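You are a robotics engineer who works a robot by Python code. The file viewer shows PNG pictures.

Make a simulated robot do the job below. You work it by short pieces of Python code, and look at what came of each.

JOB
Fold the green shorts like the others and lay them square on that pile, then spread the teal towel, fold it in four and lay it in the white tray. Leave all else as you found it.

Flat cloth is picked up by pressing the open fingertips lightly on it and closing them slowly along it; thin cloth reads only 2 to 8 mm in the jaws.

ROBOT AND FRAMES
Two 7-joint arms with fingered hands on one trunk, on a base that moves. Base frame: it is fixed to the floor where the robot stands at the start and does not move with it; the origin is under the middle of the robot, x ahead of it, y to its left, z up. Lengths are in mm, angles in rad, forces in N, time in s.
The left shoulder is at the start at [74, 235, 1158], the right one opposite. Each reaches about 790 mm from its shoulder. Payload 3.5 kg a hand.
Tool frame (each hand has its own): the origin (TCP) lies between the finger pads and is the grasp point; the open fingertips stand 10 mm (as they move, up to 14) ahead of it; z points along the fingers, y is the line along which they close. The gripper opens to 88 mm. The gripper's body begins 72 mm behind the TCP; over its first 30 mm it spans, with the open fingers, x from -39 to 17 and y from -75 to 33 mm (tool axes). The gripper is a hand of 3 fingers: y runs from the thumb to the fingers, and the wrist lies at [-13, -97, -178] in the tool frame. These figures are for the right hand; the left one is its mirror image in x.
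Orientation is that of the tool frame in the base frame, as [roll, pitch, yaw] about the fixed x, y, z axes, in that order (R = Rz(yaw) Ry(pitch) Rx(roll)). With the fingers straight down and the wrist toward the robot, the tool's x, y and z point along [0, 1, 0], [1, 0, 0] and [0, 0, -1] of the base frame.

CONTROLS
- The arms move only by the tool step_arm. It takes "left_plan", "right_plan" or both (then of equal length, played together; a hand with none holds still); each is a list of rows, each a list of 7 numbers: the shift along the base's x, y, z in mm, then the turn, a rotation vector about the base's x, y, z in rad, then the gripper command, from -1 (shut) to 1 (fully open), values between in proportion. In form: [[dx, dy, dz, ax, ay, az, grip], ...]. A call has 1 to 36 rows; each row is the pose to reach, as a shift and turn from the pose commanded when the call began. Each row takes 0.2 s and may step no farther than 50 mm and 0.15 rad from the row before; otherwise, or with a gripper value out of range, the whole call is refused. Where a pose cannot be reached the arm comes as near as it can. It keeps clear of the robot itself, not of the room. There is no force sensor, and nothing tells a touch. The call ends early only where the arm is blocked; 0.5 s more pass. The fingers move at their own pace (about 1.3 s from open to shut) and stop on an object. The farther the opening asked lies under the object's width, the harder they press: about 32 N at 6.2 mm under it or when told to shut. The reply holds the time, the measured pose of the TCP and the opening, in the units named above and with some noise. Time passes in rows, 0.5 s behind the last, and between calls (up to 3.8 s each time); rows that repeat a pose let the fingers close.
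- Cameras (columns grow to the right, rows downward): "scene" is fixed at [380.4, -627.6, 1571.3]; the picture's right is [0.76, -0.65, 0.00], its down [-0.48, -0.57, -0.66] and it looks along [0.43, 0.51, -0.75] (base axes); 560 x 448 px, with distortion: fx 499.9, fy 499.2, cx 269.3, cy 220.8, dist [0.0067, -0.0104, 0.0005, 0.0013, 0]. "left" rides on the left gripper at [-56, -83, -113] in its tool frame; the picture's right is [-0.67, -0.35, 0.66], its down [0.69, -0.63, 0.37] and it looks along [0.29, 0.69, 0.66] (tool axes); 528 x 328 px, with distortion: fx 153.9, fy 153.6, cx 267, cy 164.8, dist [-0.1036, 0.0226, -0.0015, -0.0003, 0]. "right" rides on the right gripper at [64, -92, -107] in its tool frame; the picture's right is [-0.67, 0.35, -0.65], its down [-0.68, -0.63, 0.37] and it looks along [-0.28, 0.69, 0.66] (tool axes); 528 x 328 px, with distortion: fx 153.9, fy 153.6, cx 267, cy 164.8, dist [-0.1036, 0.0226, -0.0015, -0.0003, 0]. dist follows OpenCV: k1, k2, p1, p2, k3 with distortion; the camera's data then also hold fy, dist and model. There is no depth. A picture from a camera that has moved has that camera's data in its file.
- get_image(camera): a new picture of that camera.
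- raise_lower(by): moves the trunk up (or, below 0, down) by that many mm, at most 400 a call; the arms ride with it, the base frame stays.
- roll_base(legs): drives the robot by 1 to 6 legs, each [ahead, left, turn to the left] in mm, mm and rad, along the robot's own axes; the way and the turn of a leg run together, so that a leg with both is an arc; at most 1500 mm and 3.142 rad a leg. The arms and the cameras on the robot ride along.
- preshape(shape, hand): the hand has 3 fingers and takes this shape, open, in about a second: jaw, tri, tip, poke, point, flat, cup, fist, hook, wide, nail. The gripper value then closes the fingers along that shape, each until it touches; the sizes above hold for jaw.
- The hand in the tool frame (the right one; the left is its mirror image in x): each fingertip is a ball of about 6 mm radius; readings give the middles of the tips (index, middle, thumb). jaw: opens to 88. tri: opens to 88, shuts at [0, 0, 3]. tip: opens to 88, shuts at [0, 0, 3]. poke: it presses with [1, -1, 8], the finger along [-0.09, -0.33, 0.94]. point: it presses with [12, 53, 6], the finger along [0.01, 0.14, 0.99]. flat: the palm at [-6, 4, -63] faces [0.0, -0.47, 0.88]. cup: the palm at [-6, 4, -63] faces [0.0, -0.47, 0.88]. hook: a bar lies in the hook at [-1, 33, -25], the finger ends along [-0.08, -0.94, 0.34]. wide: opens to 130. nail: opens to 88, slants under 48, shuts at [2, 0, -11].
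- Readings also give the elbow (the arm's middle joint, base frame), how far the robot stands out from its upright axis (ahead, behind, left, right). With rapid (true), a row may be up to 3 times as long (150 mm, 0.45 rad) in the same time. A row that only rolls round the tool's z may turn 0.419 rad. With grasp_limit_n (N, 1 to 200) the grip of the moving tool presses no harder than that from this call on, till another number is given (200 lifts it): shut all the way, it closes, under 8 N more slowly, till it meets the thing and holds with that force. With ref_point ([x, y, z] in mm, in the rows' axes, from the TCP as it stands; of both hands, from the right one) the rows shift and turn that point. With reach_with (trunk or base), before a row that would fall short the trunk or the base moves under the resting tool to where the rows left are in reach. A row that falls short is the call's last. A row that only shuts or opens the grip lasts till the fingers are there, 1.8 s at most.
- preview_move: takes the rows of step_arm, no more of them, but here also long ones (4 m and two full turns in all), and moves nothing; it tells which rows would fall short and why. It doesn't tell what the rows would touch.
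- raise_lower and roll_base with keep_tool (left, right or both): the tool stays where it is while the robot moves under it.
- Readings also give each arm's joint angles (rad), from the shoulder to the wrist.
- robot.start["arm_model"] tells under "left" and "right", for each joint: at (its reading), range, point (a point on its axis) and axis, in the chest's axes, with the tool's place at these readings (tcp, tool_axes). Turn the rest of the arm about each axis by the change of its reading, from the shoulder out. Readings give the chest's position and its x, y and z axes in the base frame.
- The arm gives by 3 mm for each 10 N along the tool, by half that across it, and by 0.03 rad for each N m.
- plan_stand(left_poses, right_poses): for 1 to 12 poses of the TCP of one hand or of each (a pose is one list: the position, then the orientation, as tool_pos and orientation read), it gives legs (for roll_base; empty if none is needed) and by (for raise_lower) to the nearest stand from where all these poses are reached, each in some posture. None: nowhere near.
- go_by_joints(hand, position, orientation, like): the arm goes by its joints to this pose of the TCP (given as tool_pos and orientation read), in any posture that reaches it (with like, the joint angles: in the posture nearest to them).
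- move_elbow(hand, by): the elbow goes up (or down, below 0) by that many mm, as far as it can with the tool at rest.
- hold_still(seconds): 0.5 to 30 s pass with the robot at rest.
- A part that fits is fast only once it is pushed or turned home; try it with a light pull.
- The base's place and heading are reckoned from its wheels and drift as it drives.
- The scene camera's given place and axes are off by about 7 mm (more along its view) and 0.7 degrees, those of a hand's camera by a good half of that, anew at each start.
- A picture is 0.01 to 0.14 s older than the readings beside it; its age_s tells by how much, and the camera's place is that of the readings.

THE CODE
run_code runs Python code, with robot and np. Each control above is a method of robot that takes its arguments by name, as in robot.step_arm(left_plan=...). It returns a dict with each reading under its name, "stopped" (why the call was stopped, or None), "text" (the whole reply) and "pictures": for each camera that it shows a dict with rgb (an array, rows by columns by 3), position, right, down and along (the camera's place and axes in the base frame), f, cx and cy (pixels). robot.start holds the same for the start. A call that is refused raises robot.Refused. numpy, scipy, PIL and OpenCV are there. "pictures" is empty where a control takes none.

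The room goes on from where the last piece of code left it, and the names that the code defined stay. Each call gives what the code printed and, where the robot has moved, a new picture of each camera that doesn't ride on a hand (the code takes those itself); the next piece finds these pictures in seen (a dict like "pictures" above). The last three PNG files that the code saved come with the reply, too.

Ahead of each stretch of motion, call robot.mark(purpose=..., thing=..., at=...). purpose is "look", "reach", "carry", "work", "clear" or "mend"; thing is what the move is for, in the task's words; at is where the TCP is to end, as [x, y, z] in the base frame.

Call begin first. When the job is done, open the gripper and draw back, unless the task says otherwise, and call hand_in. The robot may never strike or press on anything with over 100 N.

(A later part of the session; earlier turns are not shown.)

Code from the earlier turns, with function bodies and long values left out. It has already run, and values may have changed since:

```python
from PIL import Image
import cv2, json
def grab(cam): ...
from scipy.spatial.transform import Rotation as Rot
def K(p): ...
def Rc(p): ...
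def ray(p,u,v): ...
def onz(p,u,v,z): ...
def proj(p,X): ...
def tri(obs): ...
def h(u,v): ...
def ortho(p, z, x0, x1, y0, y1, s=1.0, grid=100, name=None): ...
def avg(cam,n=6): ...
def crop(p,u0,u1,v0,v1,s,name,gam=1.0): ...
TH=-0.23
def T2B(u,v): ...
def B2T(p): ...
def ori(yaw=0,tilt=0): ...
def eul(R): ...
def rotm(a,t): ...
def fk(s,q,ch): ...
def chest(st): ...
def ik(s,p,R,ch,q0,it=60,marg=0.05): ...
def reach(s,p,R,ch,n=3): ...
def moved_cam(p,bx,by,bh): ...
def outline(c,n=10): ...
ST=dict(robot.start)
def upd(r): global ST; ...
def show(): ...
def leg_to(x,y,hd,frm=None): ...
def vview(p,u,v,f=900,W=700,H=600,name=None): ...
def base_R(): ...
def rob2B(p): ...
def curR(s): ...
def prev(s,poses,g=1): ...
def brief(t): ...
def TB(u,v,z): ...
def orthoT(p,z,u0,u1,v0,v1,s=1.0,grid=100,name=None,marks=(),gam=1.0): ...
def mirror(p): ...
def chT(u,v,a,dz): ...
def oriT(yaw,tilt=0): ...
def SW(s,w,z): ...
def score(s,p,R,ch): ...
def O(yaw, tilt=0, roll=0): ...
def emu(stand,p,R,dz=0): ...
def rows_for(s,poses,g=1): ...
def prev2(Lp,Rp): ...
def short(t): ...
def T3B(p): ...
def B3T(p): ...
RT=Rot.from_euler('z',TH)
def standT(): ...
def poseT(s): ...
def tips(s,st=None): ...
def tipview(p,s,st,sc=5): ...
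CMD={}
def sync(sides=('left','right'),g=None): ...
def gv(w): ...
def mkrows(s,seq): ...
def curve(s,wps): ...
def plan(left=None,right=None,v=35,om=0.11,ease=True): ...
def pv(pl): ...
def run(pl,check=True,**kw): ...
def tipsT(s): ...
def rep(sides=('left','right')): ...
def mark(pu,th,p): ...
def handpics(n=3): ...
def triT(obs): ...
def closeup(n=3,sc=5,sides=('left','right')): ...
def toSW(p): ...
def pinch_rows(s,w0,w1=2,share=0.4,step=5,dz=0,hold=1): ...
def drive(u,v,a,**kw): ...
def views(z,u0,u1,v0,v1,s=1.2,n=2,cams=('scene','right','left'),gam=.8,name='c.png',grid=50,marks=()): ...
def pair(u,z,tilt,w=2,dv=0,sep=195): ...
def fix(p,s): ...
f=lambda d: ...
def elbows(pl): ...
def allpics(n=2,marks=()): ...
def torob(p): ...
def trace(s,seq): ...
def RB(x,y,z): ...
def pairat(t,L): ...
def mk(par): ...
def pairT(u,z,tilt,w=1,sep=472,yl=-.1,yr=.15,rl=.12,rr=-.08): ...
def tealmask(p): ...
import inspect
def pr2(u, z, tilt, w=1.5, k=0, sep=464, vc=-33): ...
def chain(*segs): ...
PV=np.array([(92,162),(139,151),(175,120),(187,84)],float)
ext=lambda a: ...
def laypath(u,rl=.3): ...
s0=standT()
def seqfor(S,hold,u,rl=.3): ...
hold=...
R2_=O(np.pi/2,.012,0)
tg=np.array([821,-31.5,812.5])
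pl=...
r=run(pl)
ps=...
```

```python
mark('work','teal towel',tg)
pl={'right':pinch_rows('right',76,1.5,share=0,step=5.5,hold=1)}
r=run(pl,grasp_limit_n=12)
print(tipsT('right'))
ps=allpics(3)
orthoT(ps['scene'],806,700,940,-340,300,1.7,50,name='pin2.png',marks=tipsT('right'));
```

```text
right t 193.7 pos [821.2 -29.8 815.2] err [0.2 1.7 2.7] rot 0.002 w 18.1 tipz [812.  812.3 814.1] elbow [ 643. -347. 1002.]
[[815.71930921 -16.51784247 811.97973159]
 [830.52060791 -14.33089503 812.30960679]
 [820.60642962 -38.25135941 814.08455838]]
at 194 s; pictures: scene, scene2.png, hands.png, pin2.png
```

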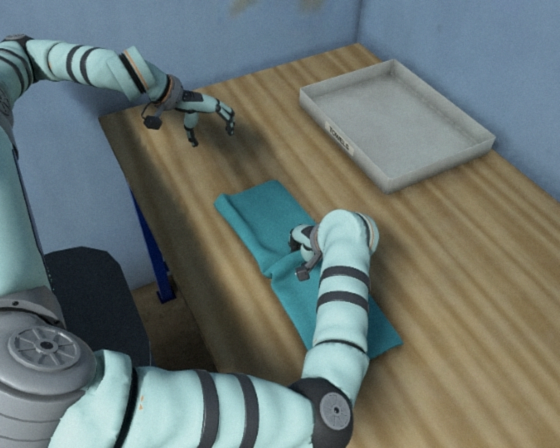

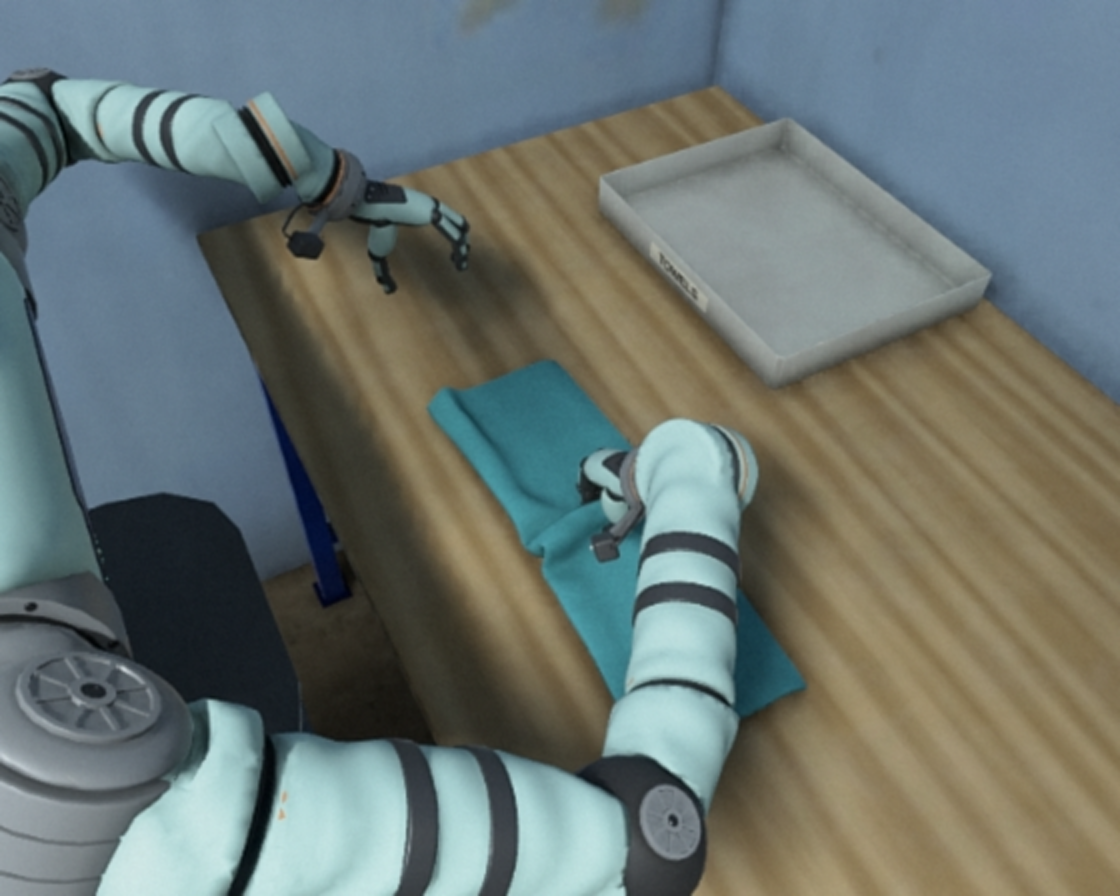

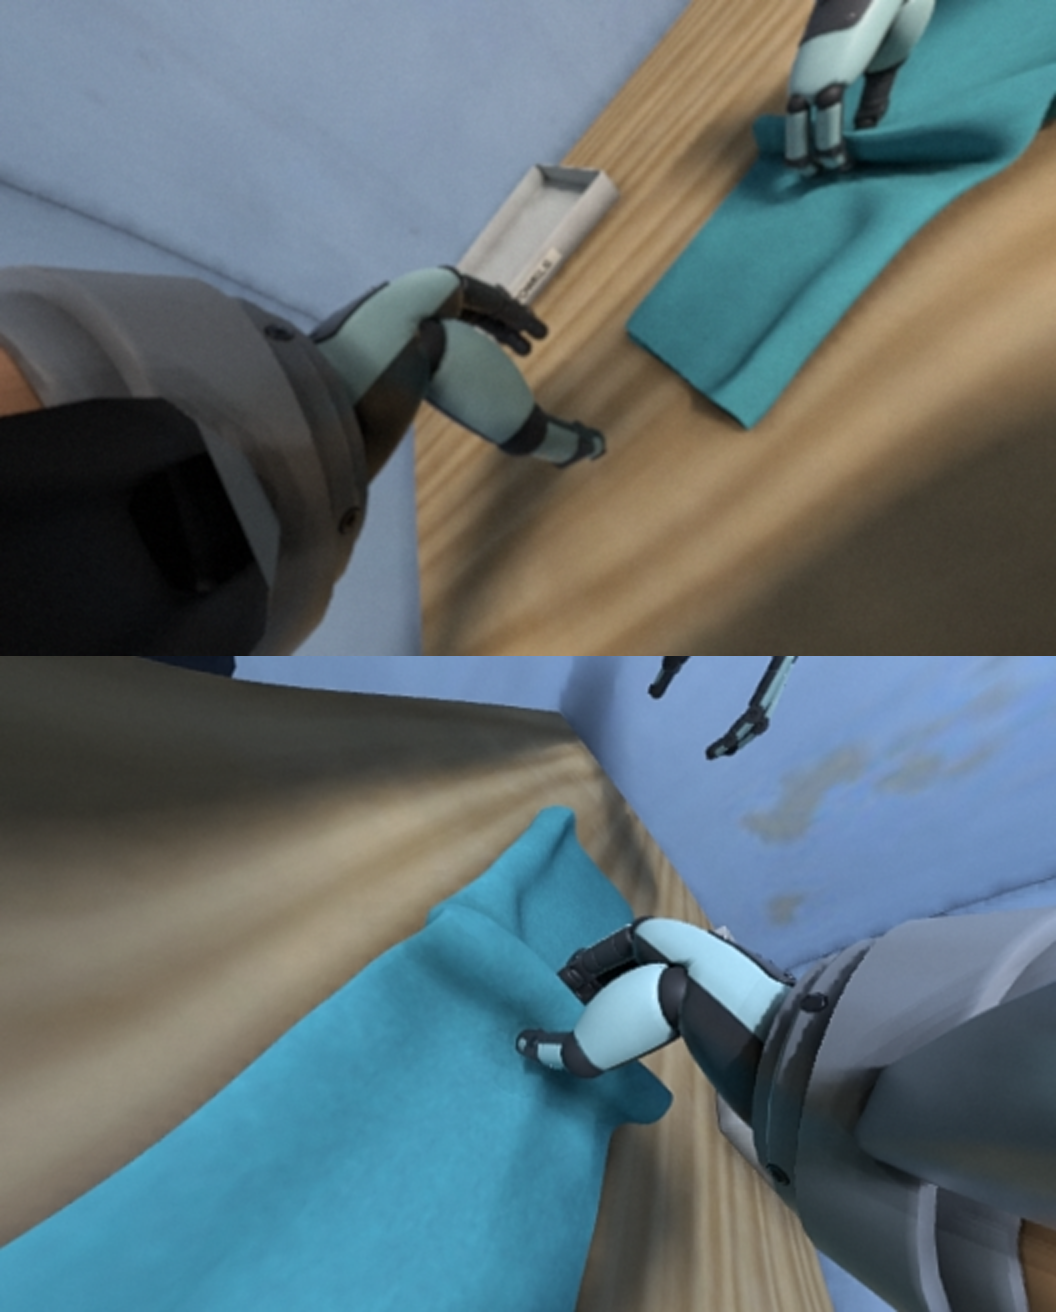

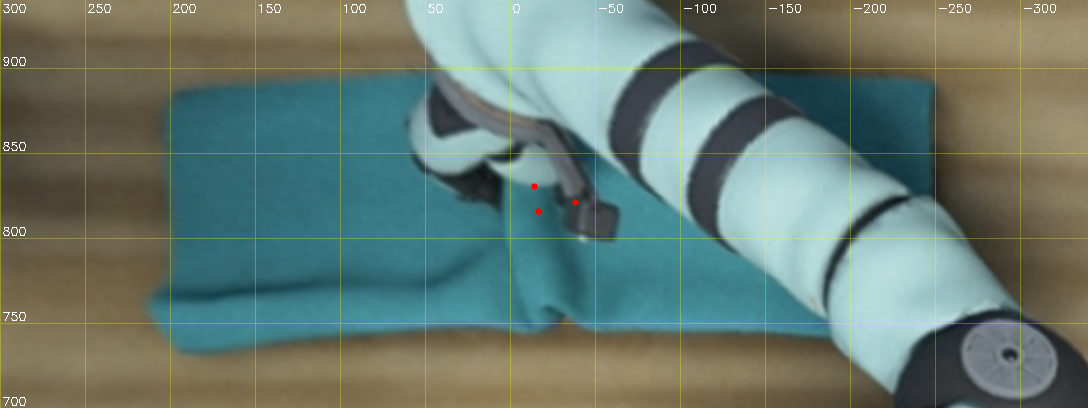

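```python
pl={'right':[(np.array([821,-29,812.5+d]),R2_,1.5) for d in(6,14,24,38,56,78,100,115)]}
mark('work','teal towel',pl['right'][-1][0])
r=run(pl)
print(tipsT('right'))
ps=allpics(3)
```

```text
right t 196.5 pos [820.8 -28.9 927.3] err [-0.2  0.1 -0.2] rot 0.004 w 9.9 tipz [925.1 924.6 925.8] elbow [ 666. -361. 1064.]
[[816.33526092 -18.09999108 925.12353192]
 [829.33394365 -18.22839072 924.59650174]
 [819.98657204 -37.41797303 925.81164565]]
at 197 s; pictures: scene, scene2.png, hands.png
```

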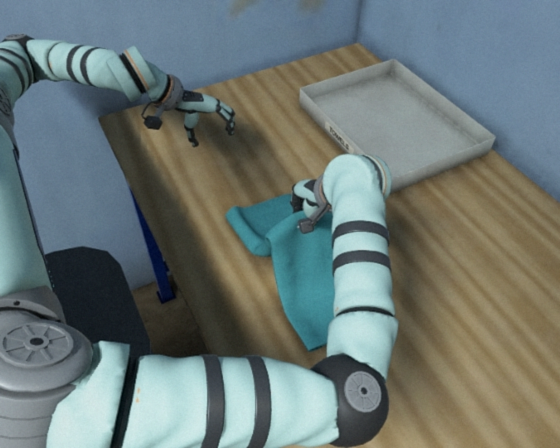

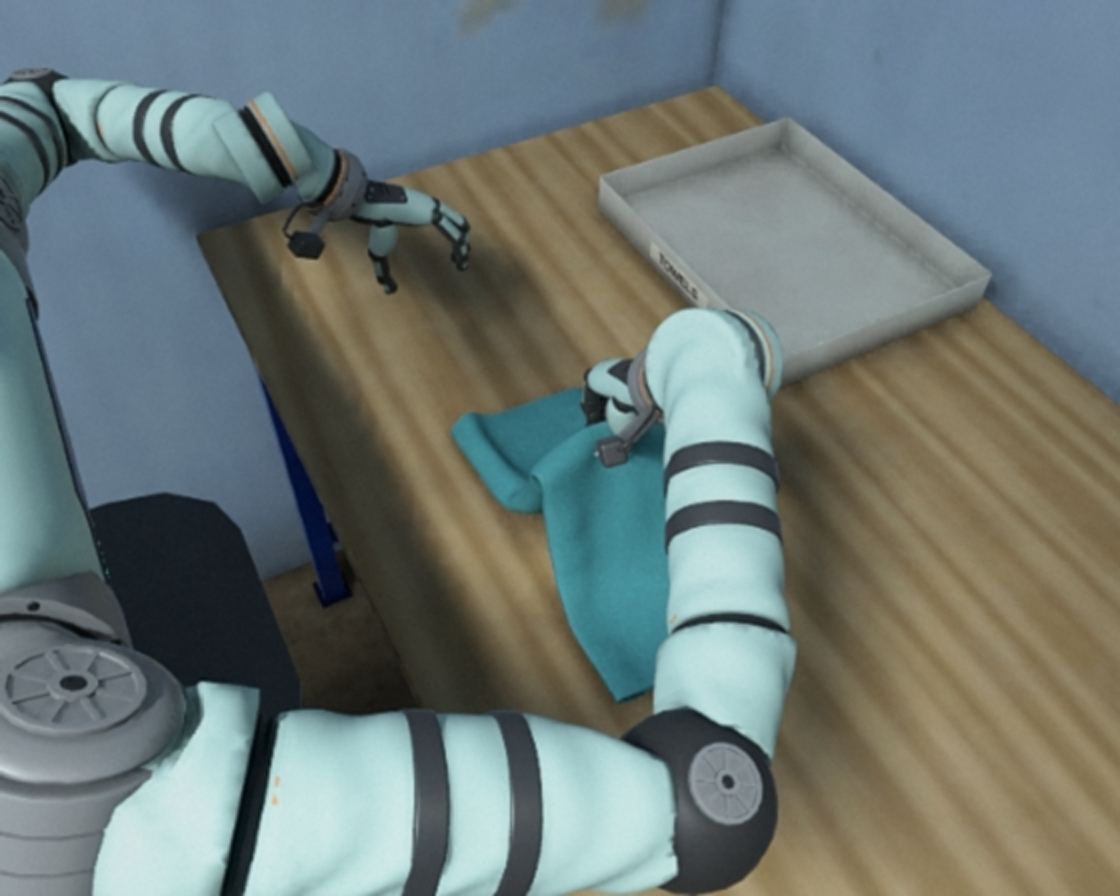

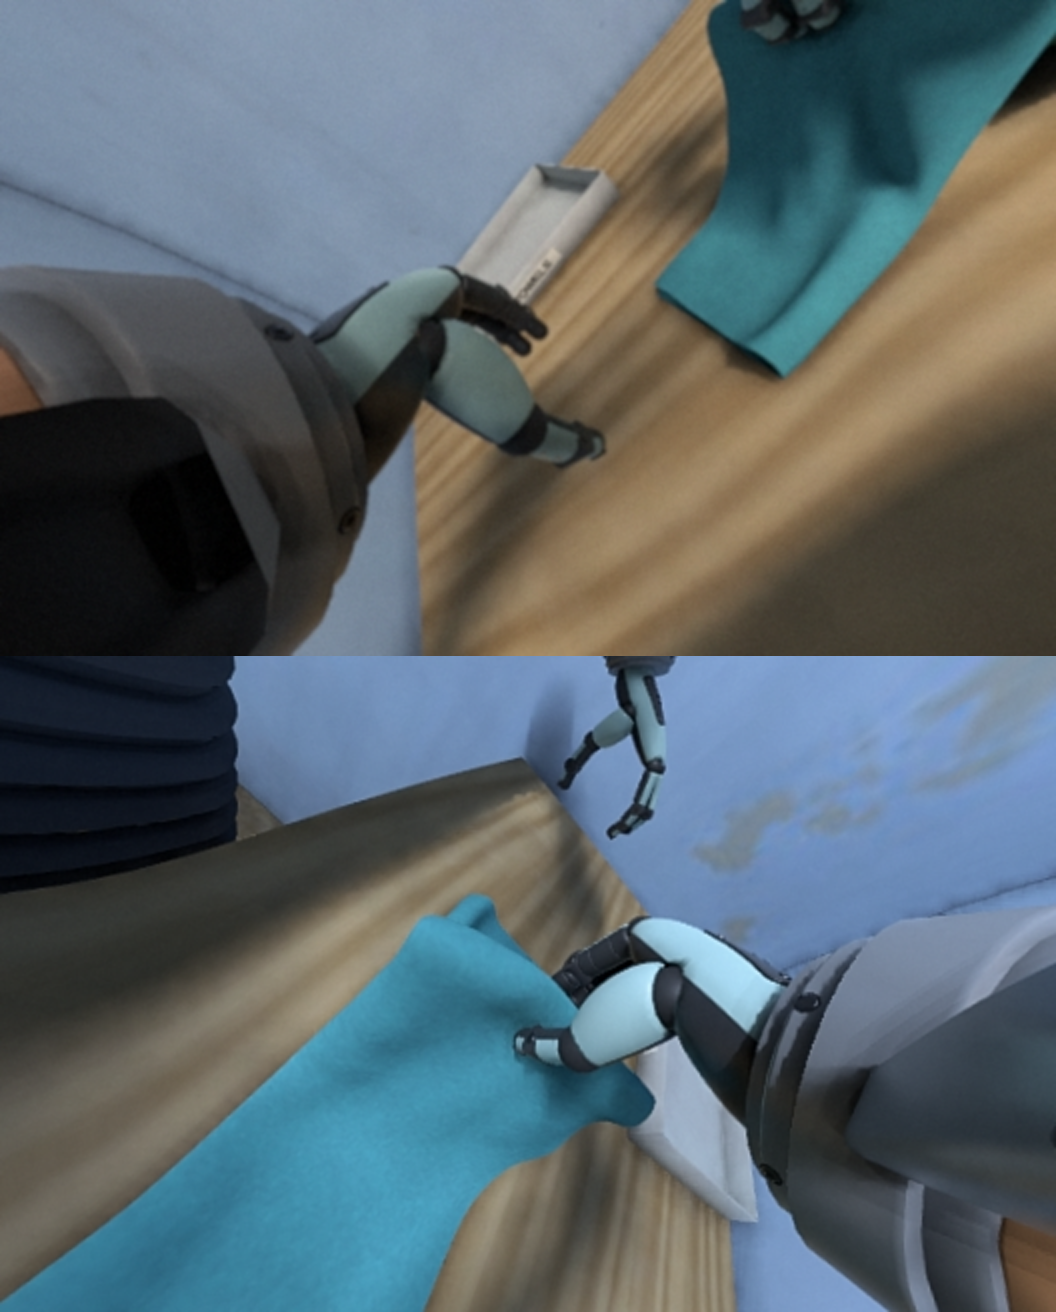

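```python
hold=(np.array([880,-15,1100.]),O(np.pi/2,.012,.08),1.5)
pl=plan(right=[(np.array([821,-29,990.]),R2_,1.5),(np.array([826,-28,1050.]),R2_,1.5),hold],v=20)
print(len(pl['right']))
mark('work','teal towel',hold[0])
r=run(pl)
ps=allpics(3)
```

```text
11
right t 199.5 pos [ 879.8  -13.8 1099.6] err [-0.2  1.2 -0.4] rot 0.007 w 9.9 tipz [1097.1 1097.5 1098.1] elbow [ 695. -312. 1175.]
at 204 s; pictures: scene, scene2.png, hands.png
```

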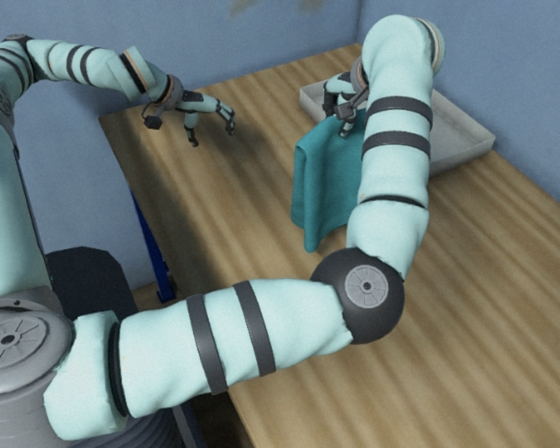

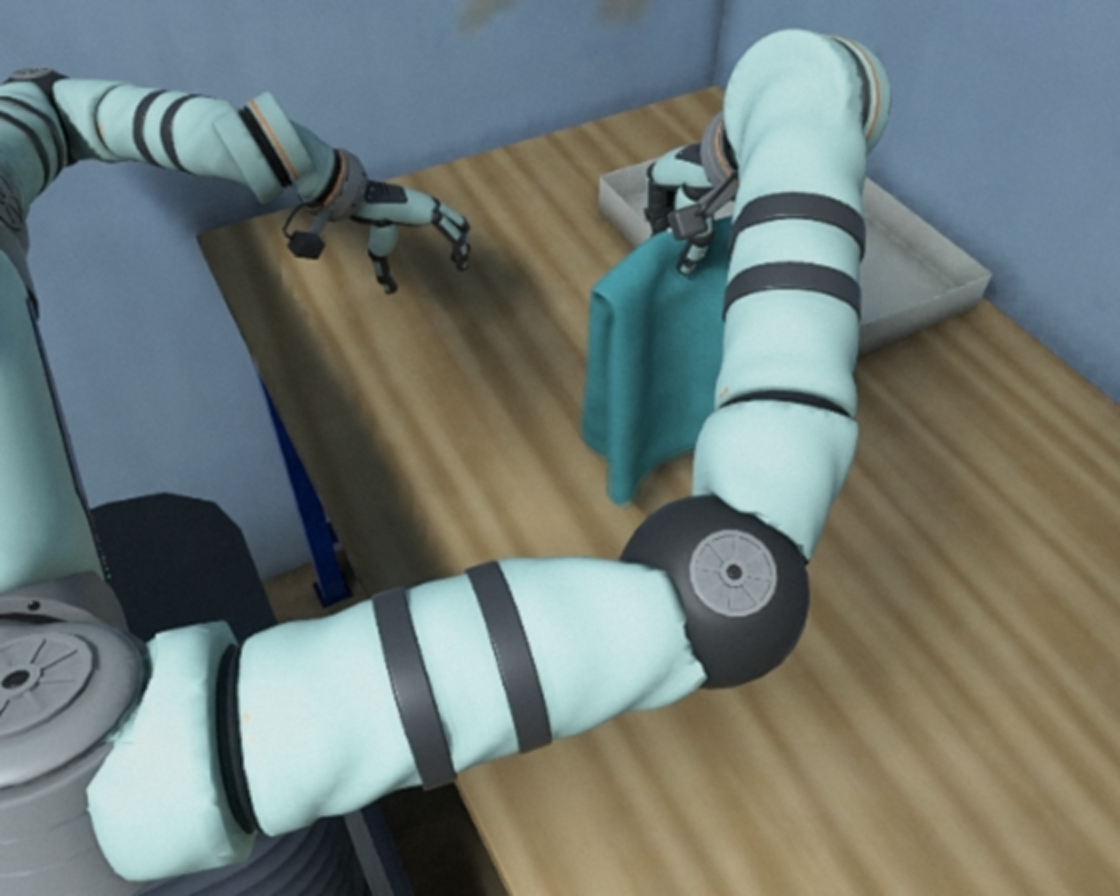

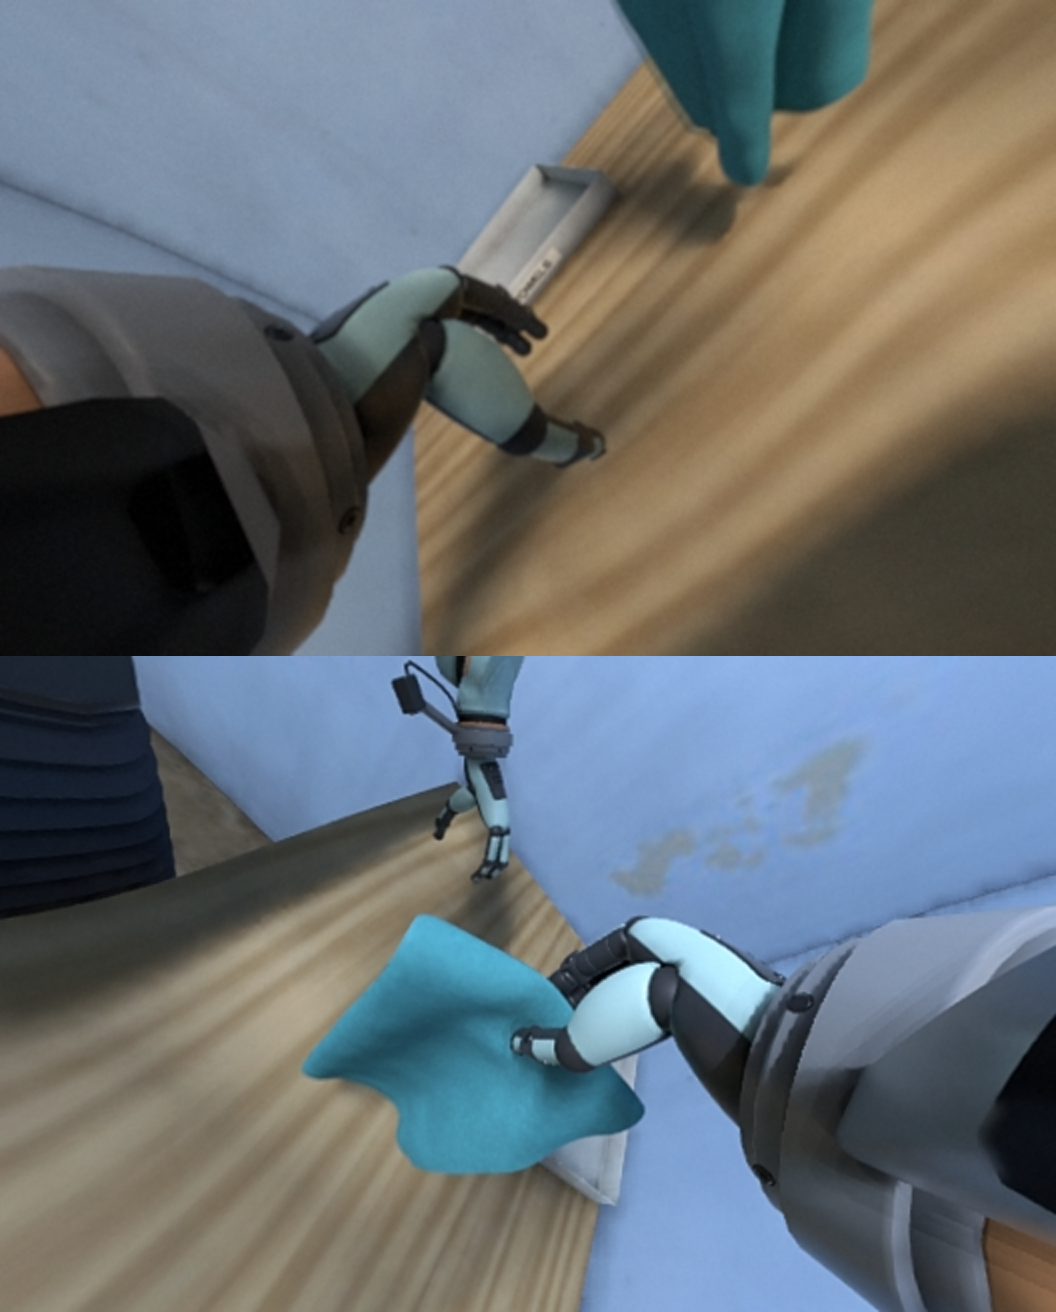

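```python
ps={c:fix(avg(c,5),c) for c in('scene','left','right')}
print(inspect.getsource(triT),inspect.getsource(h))
a=cv2.resize(ps['scene']['rgb'][100:270,270:380],None,fx=5,fy=5,interpolation=cv2.INTER_CUBIC)
b=cv2.resize(ps['left']['rgb'][0:170,290:460],None,fx=5,fy=5,interpolation=cv2.INTER_CUBIC)
Image.fromarray((255*(np.hstack([a,b])/255.)**.7).astype(np.uint8)).save('hang1.png')
vview(ps['right'],240,200,f=500,W=800,H=700,name='hang2.png')
print(triT([(ps['scene'],*h(621,503)),(ps['right'],*h(306,414))]))
print(triT([(ps['scene'],*h(588,440)),(ps['left'],*h(745,183))]))
print(triT([(ps['scene'],*h(598,290)),(ps['right'],*h(422,262))]))
```

```text
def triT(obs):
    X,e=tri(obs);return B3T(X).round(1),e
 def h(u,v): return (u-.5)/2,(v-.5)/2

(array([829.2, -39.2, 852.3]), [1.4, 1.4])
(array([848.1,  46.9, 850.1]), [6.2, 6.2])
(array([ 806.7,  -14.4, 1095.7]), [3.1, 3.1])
at 205 s; pictures: hang1.png, hang2.png
```

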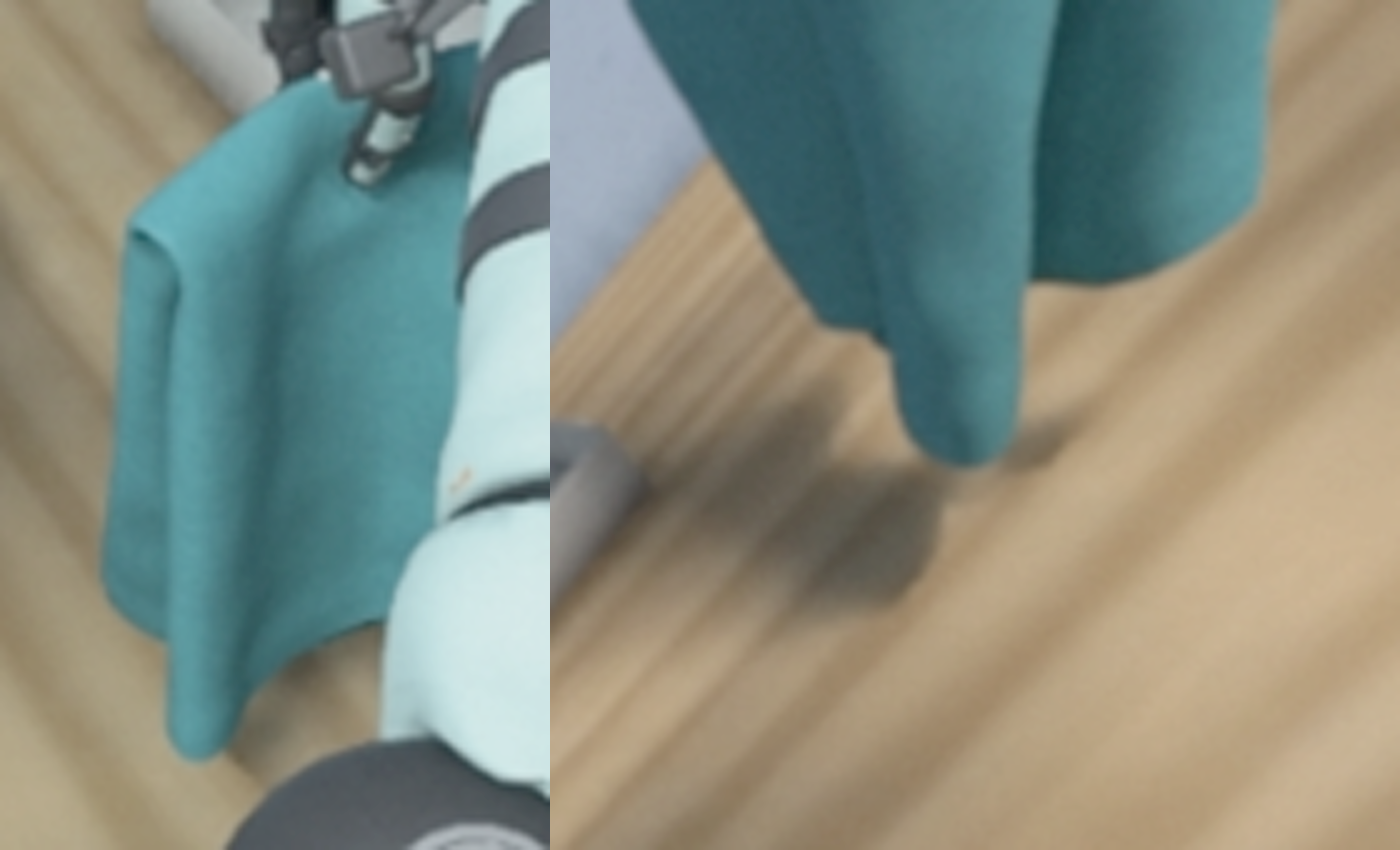

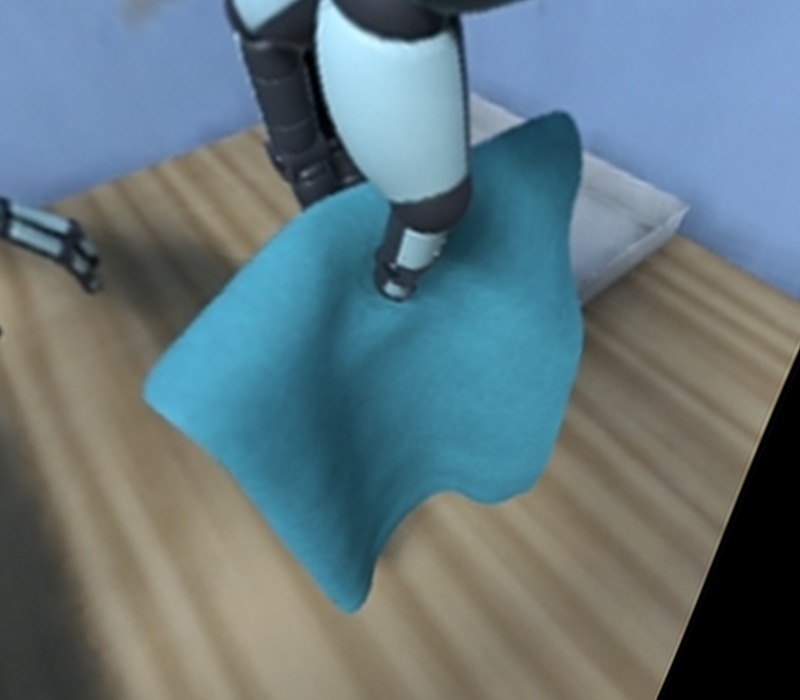

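```python
def laypath(u,rl=.17):
    return [(np.array([u,v,z],float),O(np.pi/2,t,rl)) for v,z,t in[(372,1125,.05),(372,1062,.08),(335,1040,.12),(295,1005,.17),(245,950,.24),(190,888,.3),(135,838,.35),(120,842,.25),(125,900,.2)]]
s0=standT()
def arc(S,n=12):
    c,s=np.cos(s0[2]),np.sin(s0[2]);d=np.array(S[:2])-s0[:2];d=np.array([c*d[0]+s*d[1],-s*d[0]+c*d[1]]);th=S[2]-s0[2]
    ct=1/np.tan(th/2);vel=th/2*np.array([ct*d[0]+d[1],-d[0]+ct*d[1]]);out=[]
    for k in np.linspace(0,1,n+1)[1:]:
        a=th*k;x=(vel[0]*np.sin(a)-vel[1]*(1-np.cos(a)))/th;y=(vel[0]*(1-np.cos(a))+vel[1]*np.sin(a))/th
        out.append(np.r_[s0[:2]+[c*x-s*y,s*x+c*y],s0[2]+a])
    return np.array(out)
Lt=np.array(tipsT('left'))[:,:2]-s0[:2];Le=B3T(ST['left_elbow'])[:2]-s0[:2]
for S in[(405,45,1.55),(400,70,1.45),(392,90,1.35)]:
    A=arc(S)
    print(S,'table gap',[int(594-u-ext(a)) for u,v,a in A])
    print('  wall gap',[int(650-v-max((Lt@[np.sin(a),np.cos(a)]).max()+10,Le@[np.sin(a),np.cos(a)]+55)) for u,v,a in A])
    for u in(1195,1210):
        q=[emu(a,*hold[:2]) for a in A[1::2]]+[emu(S,(1000,120,1125),O(np.pi/2,.03,.12))]+[emu(S,*a) for a in laypath(u)]
        print('  ',u,short(prev2(None,q))[:200])
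```

```text
(405, 45, 1.55) table gap [63, 48, 34, 21, 12, 7, 5, 2, 4, 10, 17, 25]
  wall gap [84, 77, 78, 87, 103, 124, 102, 89, 83, 86, 98, 117]
   1195 row 6: joint 1, 5 at its end; 72.0 mm and 0.122 rad
   1210 row 6: joint 1, 5 at its end; 72.0 mm and 0.122 rad
(400, 70, 1.45) table gap [63, 47, 33, 20, 10, 4, 3, 0, 1, 5, 14, 22]
  wall gap [82, 73, 70, 73, 84, 100, 91, 72, 60, 56, 59, 69]
   1195 row 6: joint 1, 5 at its end; 59.0 mm and 0.105 rad
   1210 row 6: joint 1, 5 at its end; 59.0 mm and 0.105 rad
(392, 90, 1.35) table gap [63, 47, 34, 21, 11, 5, 3, 2, 2, 5, 13, 23]
  wall gap [81, 68, 62, 61, 66, 77, 85, 61, 44, 33, 29, 31]
   1195 row 6: joint 1, 5 at its end; 35.0 mm and 0.052 rad
   1210 row 6: joint 1, 5 at its end; 35.0 mm and 0.052 rad
at 205 s; pictures: scene
```

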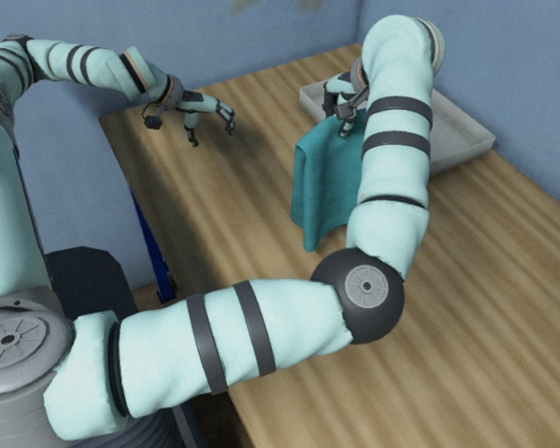

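```python
def arc2(s0,S,n=12):
    s0=np.array(s0,float)
    c,s=np.cos(s0[2]),np.sin(s0[2]);d=np.array(S[:2])-s0[:2];d=np.array([c*d[0]+s*d[1],-s*d[0]+c*d[1]]);th=S[2]-s0[2]
    ct=1/np.tan(th/2);vel=th/2*np.array([ct*d[0]+d[1],-d[0]+ct*d[1]]);out=[]
    for k in np.linspace(0,1,n+1)[1:]:
        a=th*k;x=(vel[0]*np.sin(a)-vel[1]*(1-np.cos(a)))/th;y=(vel[0]*(1-np.cos(a))+vel[1]*np.sin(a))/th
        out.append(np.r_[s0[:2]+[c*x-s*y,s*x+c*y],s0[2]+a])
    return np.array(out)
for S1,S2 in[((355,15,1.05),(402,50,1.5)),((350,20,1.0),(396,65,1.42))]:
    A=np.vstack([arc2(s0,S1,8),arc2(S1,S2,4)])
    print(S1,S2,'table gap',[int(594-u-ext(a)) for u,v,a in A])
    print('  wall gap',[int(650-v-max((Lt@[np.sin(a),np.cos(a)]).max()+10,Le@[np.sin(a),np.cos(a)]+55)) for u,v,a in A])
    for H in[(900,60,1125),(900,100,1125),(925,50,1125),(870,130,1125)]:
        Hp=(H,O(np.pi/2,.03,.15))
        q=[emu(s0,*Hp)]+[emu(a,*Hp) for a in A[1::2]]+[emu(S2,(1080,220,1125),O(np.pi/2,.03,.15))]+[emu(S2,*a) for a in laypath(1205)]
        print('  ',H,short(prev2(None,q))[:200])
```

```text
(355, 15, 1.05) (402, 50, 1.5) table gap [67, 56, 46, 38, 34, 34, 36, 38, 32, 28, 26, 23]
  wall gap [81, 73, 73, 82, 98, 115, 96, 85, 80, 82, 88, 100]
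   (900, 60, 1125) ok
   (900, 100, 1125) ok
   (925, 50, 1125) ok
   (870, 130, 1125) ok
(350, 20, 1.0) (396, 65, 1.42) table gap [68, 57, 48, 40, 36, 36, 40, 41, 33, 28, 26, 24]
  wall gap [81, 71, 69, 75, 89, 110, 95, 81, 71, 65, 64, 68]
   (900, 60, 1125) ok
   (900, 100, 1125) ok
   (925, 50, 1125) ok
   (870, 130, 1125) ok
at 205 s; pictures: scene
```

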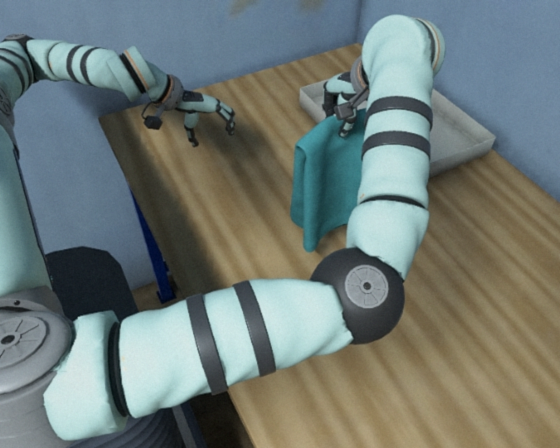

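```python
S1,S2=(353,15,1.05),(398,52,1.5)
H=(np.array([900,90,1125.]),O(np.pi/2,.03,.15),1.5)
A=np.vstack([arc2(s0,S1,8),arc2(S1,S2,4)])
q=[emu(s0,*H[:2])]+[emu(a,*H[:2]) for a in A[1::2]]+[emu(S2,(1080,220,1125),O(np.pi/2,.03,.15))]+[emu(S2,*a) for a in laypath(1205)]
t=short(prev2(None,q));print(t)
if t=='ok':
    mark('carry','teal towel',H[0])
    r=run(plan(right=[H],v=20))
    if r:
        b1=(*T2B(*S1[:2]),S1[2]+TH);b2=(*T2B(*S2[:2]),S2[2]+TH)
        legs=[leg_to(*b1),leg_to(*b2,frm=b1)];print(np.round(legs,2))
        r=upd(robot.roll_base(legs=legs,keep_tool='right'));sync()
        print('stand',standT(),r['stopped'],[l for l in r['text'].split('\n') if ':' not in l or l.split(':')[0] not in r]);rep(['left','right'])
        print(ST['right_joint angles'])
        ps=allpics(3,marks=list(tipsT('right'))+list(tipsT('left')))
```

```text
ok
right t 206.5 pos [ 899.8   90.6 1124.3] err [-0.2  0.6 -0.7] rot 0.003 w 9.8 tipz [1121.7 1123.1 1122.5] elbow [ 696. -208. 1203.]
[[ 42.1   13.34   1.05]
 [ 48.92 -32.53   0.45]]
stand [356.832  16.073   1.08 ] None []
left t 216.7 pos [335.9 522.  945.5] err [0. 0. 0.] rot 0.0 w 59.0 tipz [948.  947.9 938.3] elbow [ -25.  392. 1056.]
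right t 216.7 pos [ 901.5   76.8 1125.2] err [0. 0. 0.] rot 0.0 w 9.8 tipz [1122.6 1124.  1123.5] elbow [ 730. -269. 1290.]
[1.395, 2.562, -1.192, 2.194, 2.606, -1.056, -0.297]
at 218 s; pictures: scene, scene2.png, hands.png
```

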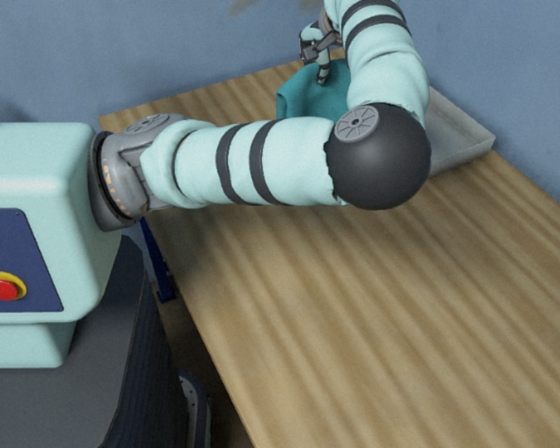

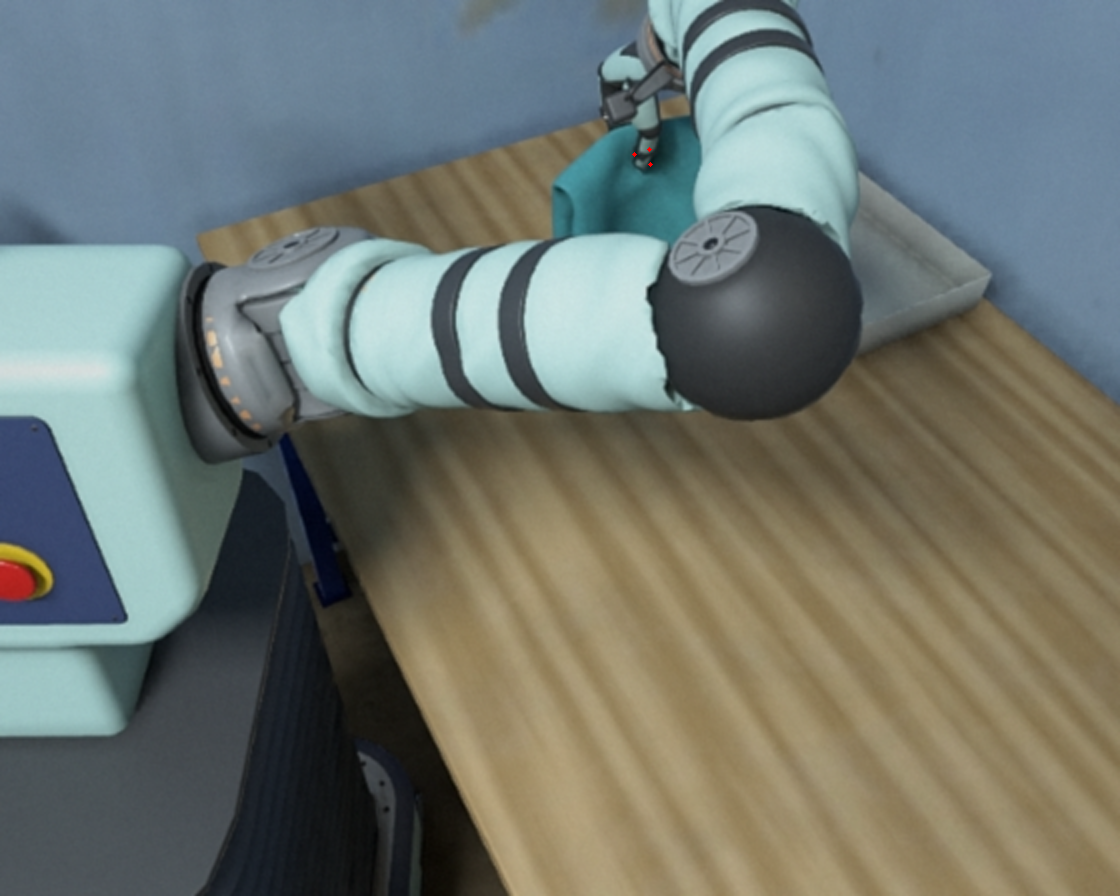

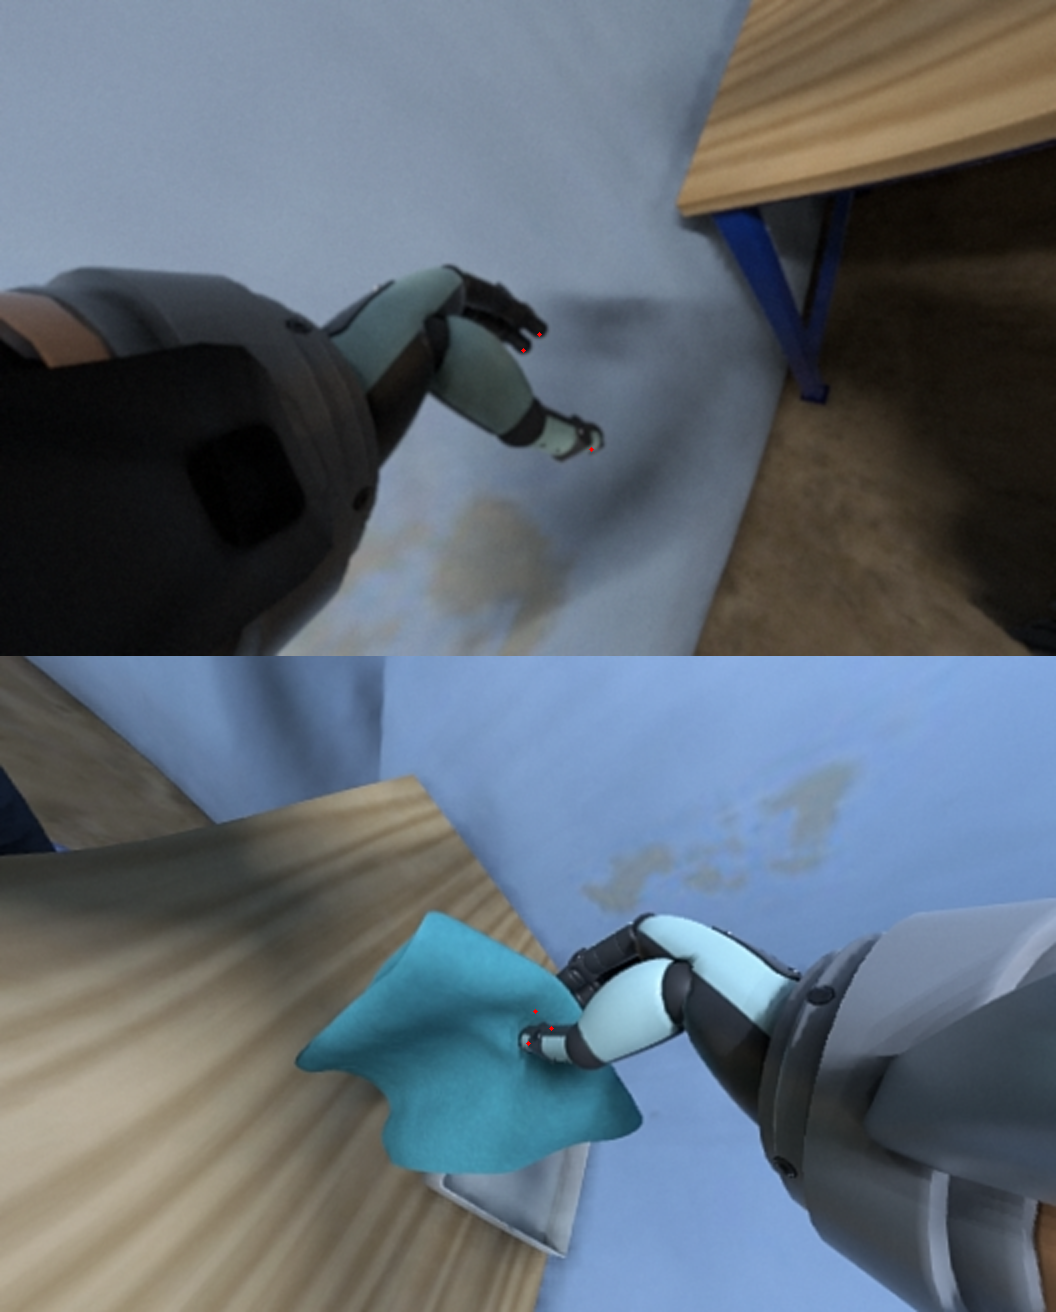

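```python
print(r['text'])
print(robot.start['arm_model']['right'])
orthoT(ps['scene'],880,250,750,-400,300,1.4,50,name='body3.png',gam=.6)
st=standT()
for a,b in[(247,470),(283,505),(291,545),(268,680),(240,810),(205,890)]:
    X=B3T(onz(ps['scene'],*h(a,b),880));d=Rot.from_euler('z',-st[2]).apply(np.r_[X[:2]-st[:2],0]);print(X.round(),d.round())
```

```text
clock: 216.7
left_tool_pos: [446.1, 431.7, 945.5]
left_orientation: [2.99, 0.003, 2.324]
left_grip_width: 59.0
left_shape: jaw
left_fingertips: [[-4.5, 35.8, 3.0], [8.9, 35.5, 3.0], [-0.1, -36.0, 1.8]]
left_joint angles: [0.454, 1.258, -0.326, 2.426, 1.166, -1.553, 1.442]
left_elbow: [65.0, 387.0, 1056.0]
right_tool_pos: [895.3, -130.8, 1125.2]
right_orientation: [3.113, 0.15, 2.884]
right_grip_width: 9.8
right_shape: jaw
right_fingertips: [[4.5, 10.8, 2.3], [-8.5, 10.7, 2.8], [0.8, -8.5, 1.4]]
right_joint angles: [1.395, 2.562, -1.192, 2.194, 2.606, -1.056, -0.297]
right_elbow: [650.0, -428.0, 1290.0]
trunk travel left (down, up): [-224.0, 231.0]
robot x, y, heading: [351.1, -65.7, 0.85]
stands out: [490.0, 260.0, 590.0, 550.0]
chest position: [361.4, -56.8, 1146.5]
chest axes: [[0.6511, 0.7455, -0.1428], [-0.7532, 0.6578, 0.0002], [0.0941, 0.1074, 0.9898]]
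cut short: leg 2
{'at': [0.33545, 0.90146, 0.09093, 2.22529, 1.43745, -1.99666, 1.18264], 'range': [[-1.15192, 2.96706], [-0.40143, 2.56563], [-2.56563, 2.56563], [0.03491, 2.51327], [-2.86234, 2.86234], [-2.86234, 2.86234], [-3.00197, 3.00197]], 'point': [[36.4, -172.2, 1.0], [43.0, -239.3, 2.1], [67.6, -308.9, -49.9], [151.8, -470.3, -160.0], [226.0, -441.4, -106.5], [335.9, -344.0, 20.8], [375.1, -344.2, -17.8]], 'axis': [[-0.001, -0.9551, 0.2962], [-0.9433, -0.0974, -0.3172], [0.273, -0.7711, -0.5752], [-0.2735, -0.6355, 0.722], [0.5655, 0.501, 0.6551], [0.9192, -0.3268, 0.22], [0.7114, -0.0028, -0.7028]], 'slides': [False, False, False, False, False, False, False], 'tcp': [457.6, -332.0, -141.1], 'tool_axes': [[-0.0001, 1.0, -0.0041], [0.9894, 0.0007, 0.1452], [0.1452, -0.0041, -0.9894]]}
[537. 128. 880.] [ 183. -106.    0.]
[553.  74. 880.] [ 144. -146.    0.]
[547.  30. 880.] [ 102. -161.    0.]
[492. -84. 880.] [ -24. -166.    0.]
[ 445. -172.  880.] [-124. -167.    0.]
[ 410. -214.  880.] [-178. -155.    0.]
at 218 s; pictures: body3.png
```

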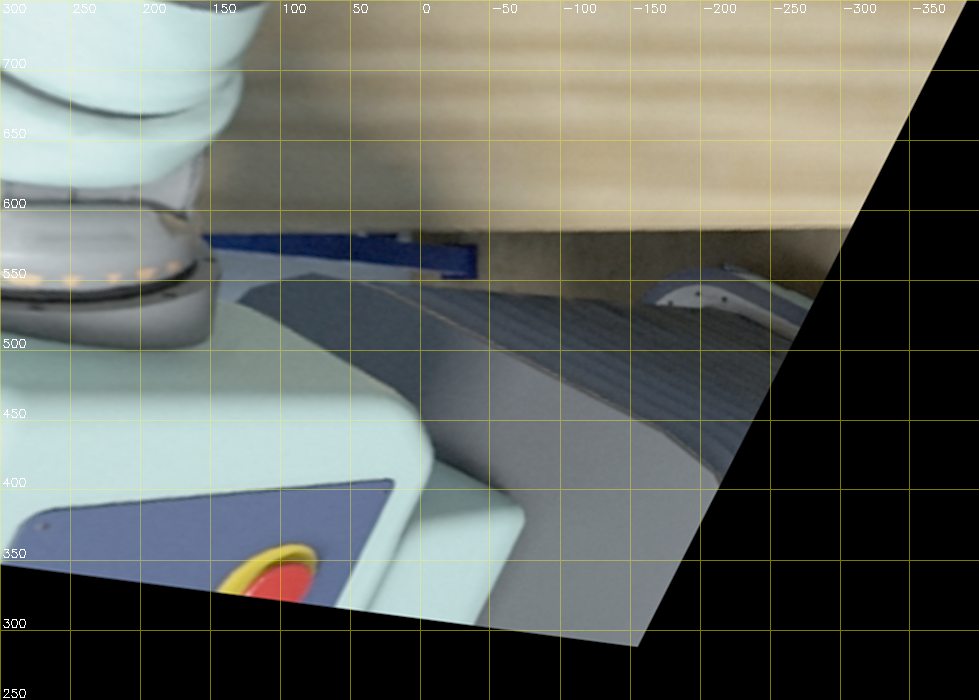

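```python
s0=standT();S2=(396,54,1.5)
A=arc2(s0,S2,4)
print([int(594-u-ext(a)) for u,v,a in A])
H=(np.array([1085,215,1125.]),O(np.pi/2,.03,.15),1.5)
q=[emu(s0,*H[:2])]+[emu(a,*H[:2]) for a in A]+[emu(S2,*a) for a in laypath(1205)]
t=short(prev2(None,q));print(t)
CMD['right'][2]=1.5
pl=plan(right=[H],v=25);print(trace('right',pl['right'])[-1].round(2))
if t=='ok':
    mark('carry','teal towel',H[0])
    r=run(pl)
    if r:
        print(ST['right_joint angles'])
        r=drive(*S2,keep_tool='right');print(r['text'].split('\n')[-1]);rep(['left','right'])
        print(ST['right_joint angles'])
        ps=allpics(3,marks=list(tipsT('right')))
```

```text
[33, 31, 30, 29]
row 5: joint 2 at its end; 20.0 mm and 0.017 rad
[   1.36    1.74   -1.04    1.22    2.45   -1.38   -0.32  884.62  -95.35 1232.78    0.02]
at 218 s; pictures: scene
```

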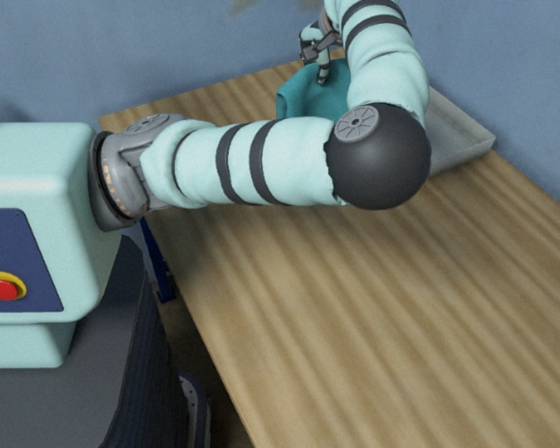

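```python
for S2 in[(396,54,1.5),(390,60,1.4)]:
  A=arc2(s0,S2,4);print(S2,[int(594-u-ext(a)) for u,v,a in A],[int(650-v-(Lt@[np.sin(a),np.cos(a)]).max()-10) for u,v,a in A])
  for Hp in[(1090,260,1125),(1095,300,1125),(1120,280,1120)]:
    H=(np.array(Hp,float),O(np.pi/2,.03,.15),1.5)
    q=[emu(s0,*H[:2])]+[emu(a,*H[:2]) for a in A]+[emu(S2,*a) for a in laypath(1205)]
    tr=trace('right',[(B3T(p_),RT.inv()*R_,1) for p_,R_ in q])
    print(' ',Hp,short(prev2(None,q)),'q2',tr[:,1].round(2),'q4',tr[:,3].min().round(2))
```

```text
(396, 54, 1.5) [33, 31, 30, 29] [79, 80, 86, 96]
  (1090, 260, 1125) ok q2 [1.57 1.83 2.11 2.33 2.5  1.7  1.8  1.76 1.59 1.39 1.22 1.13 1.16 1.22] q4 0.28
  (1095, 300, 1125) ok q2 [1.41 1.67 1.96 2.23 2.41 1.7  1.8  1.76 1.59 1.39 1.22 1.13 1.16 1.22] q4 0.28
  (1120, 280, 1120) ok q2 [1.4  1.68 1.95 2.2  2.37 1.71 1.8  1.76 1.59 1.39 1.22 1.13 1.16 1.22] q4 0.28
(390, 60, 1.4) [33, 30, 30, 28] [76, 71, 69, 70]
  (1090, 260, 1125) row 6: stretched; 6.0 mm and 0.0 rad q2 [1.57 1.78 2.01 2.22 2.38 1.53 1.44 1.48 1.5  1.46 1.37 1.27 1.3  1.41] q4 0.03
  (1095, 300, 1125) row 6: stretched; 6.0 mm and 0.0 rad q2 [1.41 1.63 1.85 2.09 2.28 1.52 1.44 1.48 1.5  1.46 1.37 1.27 1.3  1.41] q4 0.03
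  (1120, 280, 1120) row 6: stretched; 6.0 mm and 0.0 rad q2 [1.4  1.63 1.85 2.08 2.25 1.53 1.44 1.48 1.5  1.46 1.37 1.27 1.3  1.41] q4 0.03
at 218 s; pictures: scene
```

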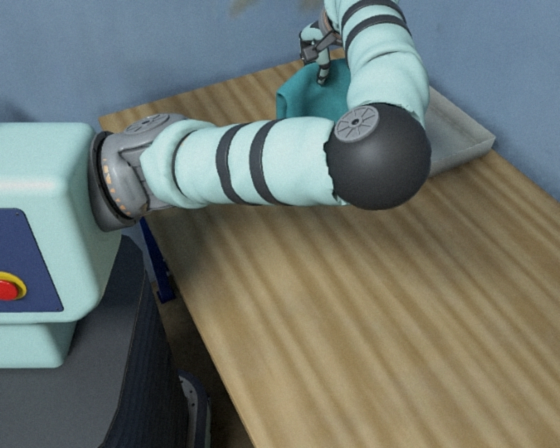

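```python
S2=(399,62,1.5)
H=(np.array([1118,288,1122.]),O(np.pi/2,.03,.16),1.5)
A=arc2(s0,S2,4)
q=[emu(s0,*H[:2])]+[emu(a,*H[:2]) for a in A]+[emu(S2,*a) for a in laypath(1205)]
t=short(prev2(None,q));print(t)
if t=='ok':
    mark('carry','teal towel',H[0])
    r=run(plan(right=[H],v=25))
    if r:
        print(ST['right_joint angles'])
        r=drive(*S2,keep_tool='right');print(r['text'].split('\n')[-1]);rep(['left','right'])
        print(ST['right_joint angles'])
        ps=allpics(3,marks=list(tipsT('right')))
```

```text
ok
right t 222.3 pos [1117.3  289.  1121.7] err [-0.7  1.  -0.3] rot 0.004 w 9.8 tipz [1119.  1120.6 1120. ] elbow [ 896.    0. 1217.]
[1.511, 1.419, -1.014, 0.819, 2.32, -1.501, -0.346]
stand [402.275  54.033   1.496] t 226.5
chest axes: [[0.2974, 0.9439, -0.1434], [-0.9537, 0.3007, 0.0011], [0.0442, 0.1364, 0.9897]]
left t 226.5 pos [177.5 516.8 945.5] err [0. 0. 0.] rot 0.0 w 59.0 tipz [947.9 947.9 938.3] elbow [-101.  253. 1056.]
right t 226.5 pos [1118.9  284.8 1121.4] err [0. 0. 0.] rot 0.0 w 9.8 tipz [1118.7 1120.3 1119.6] elbow [ 881.   -4. 1292.]
[1.237, 2.403, -1.431, 1.396, 2.827, -1.15, -0.654]
at 228 s; pictures: scene, scene2.png, hands.png
```

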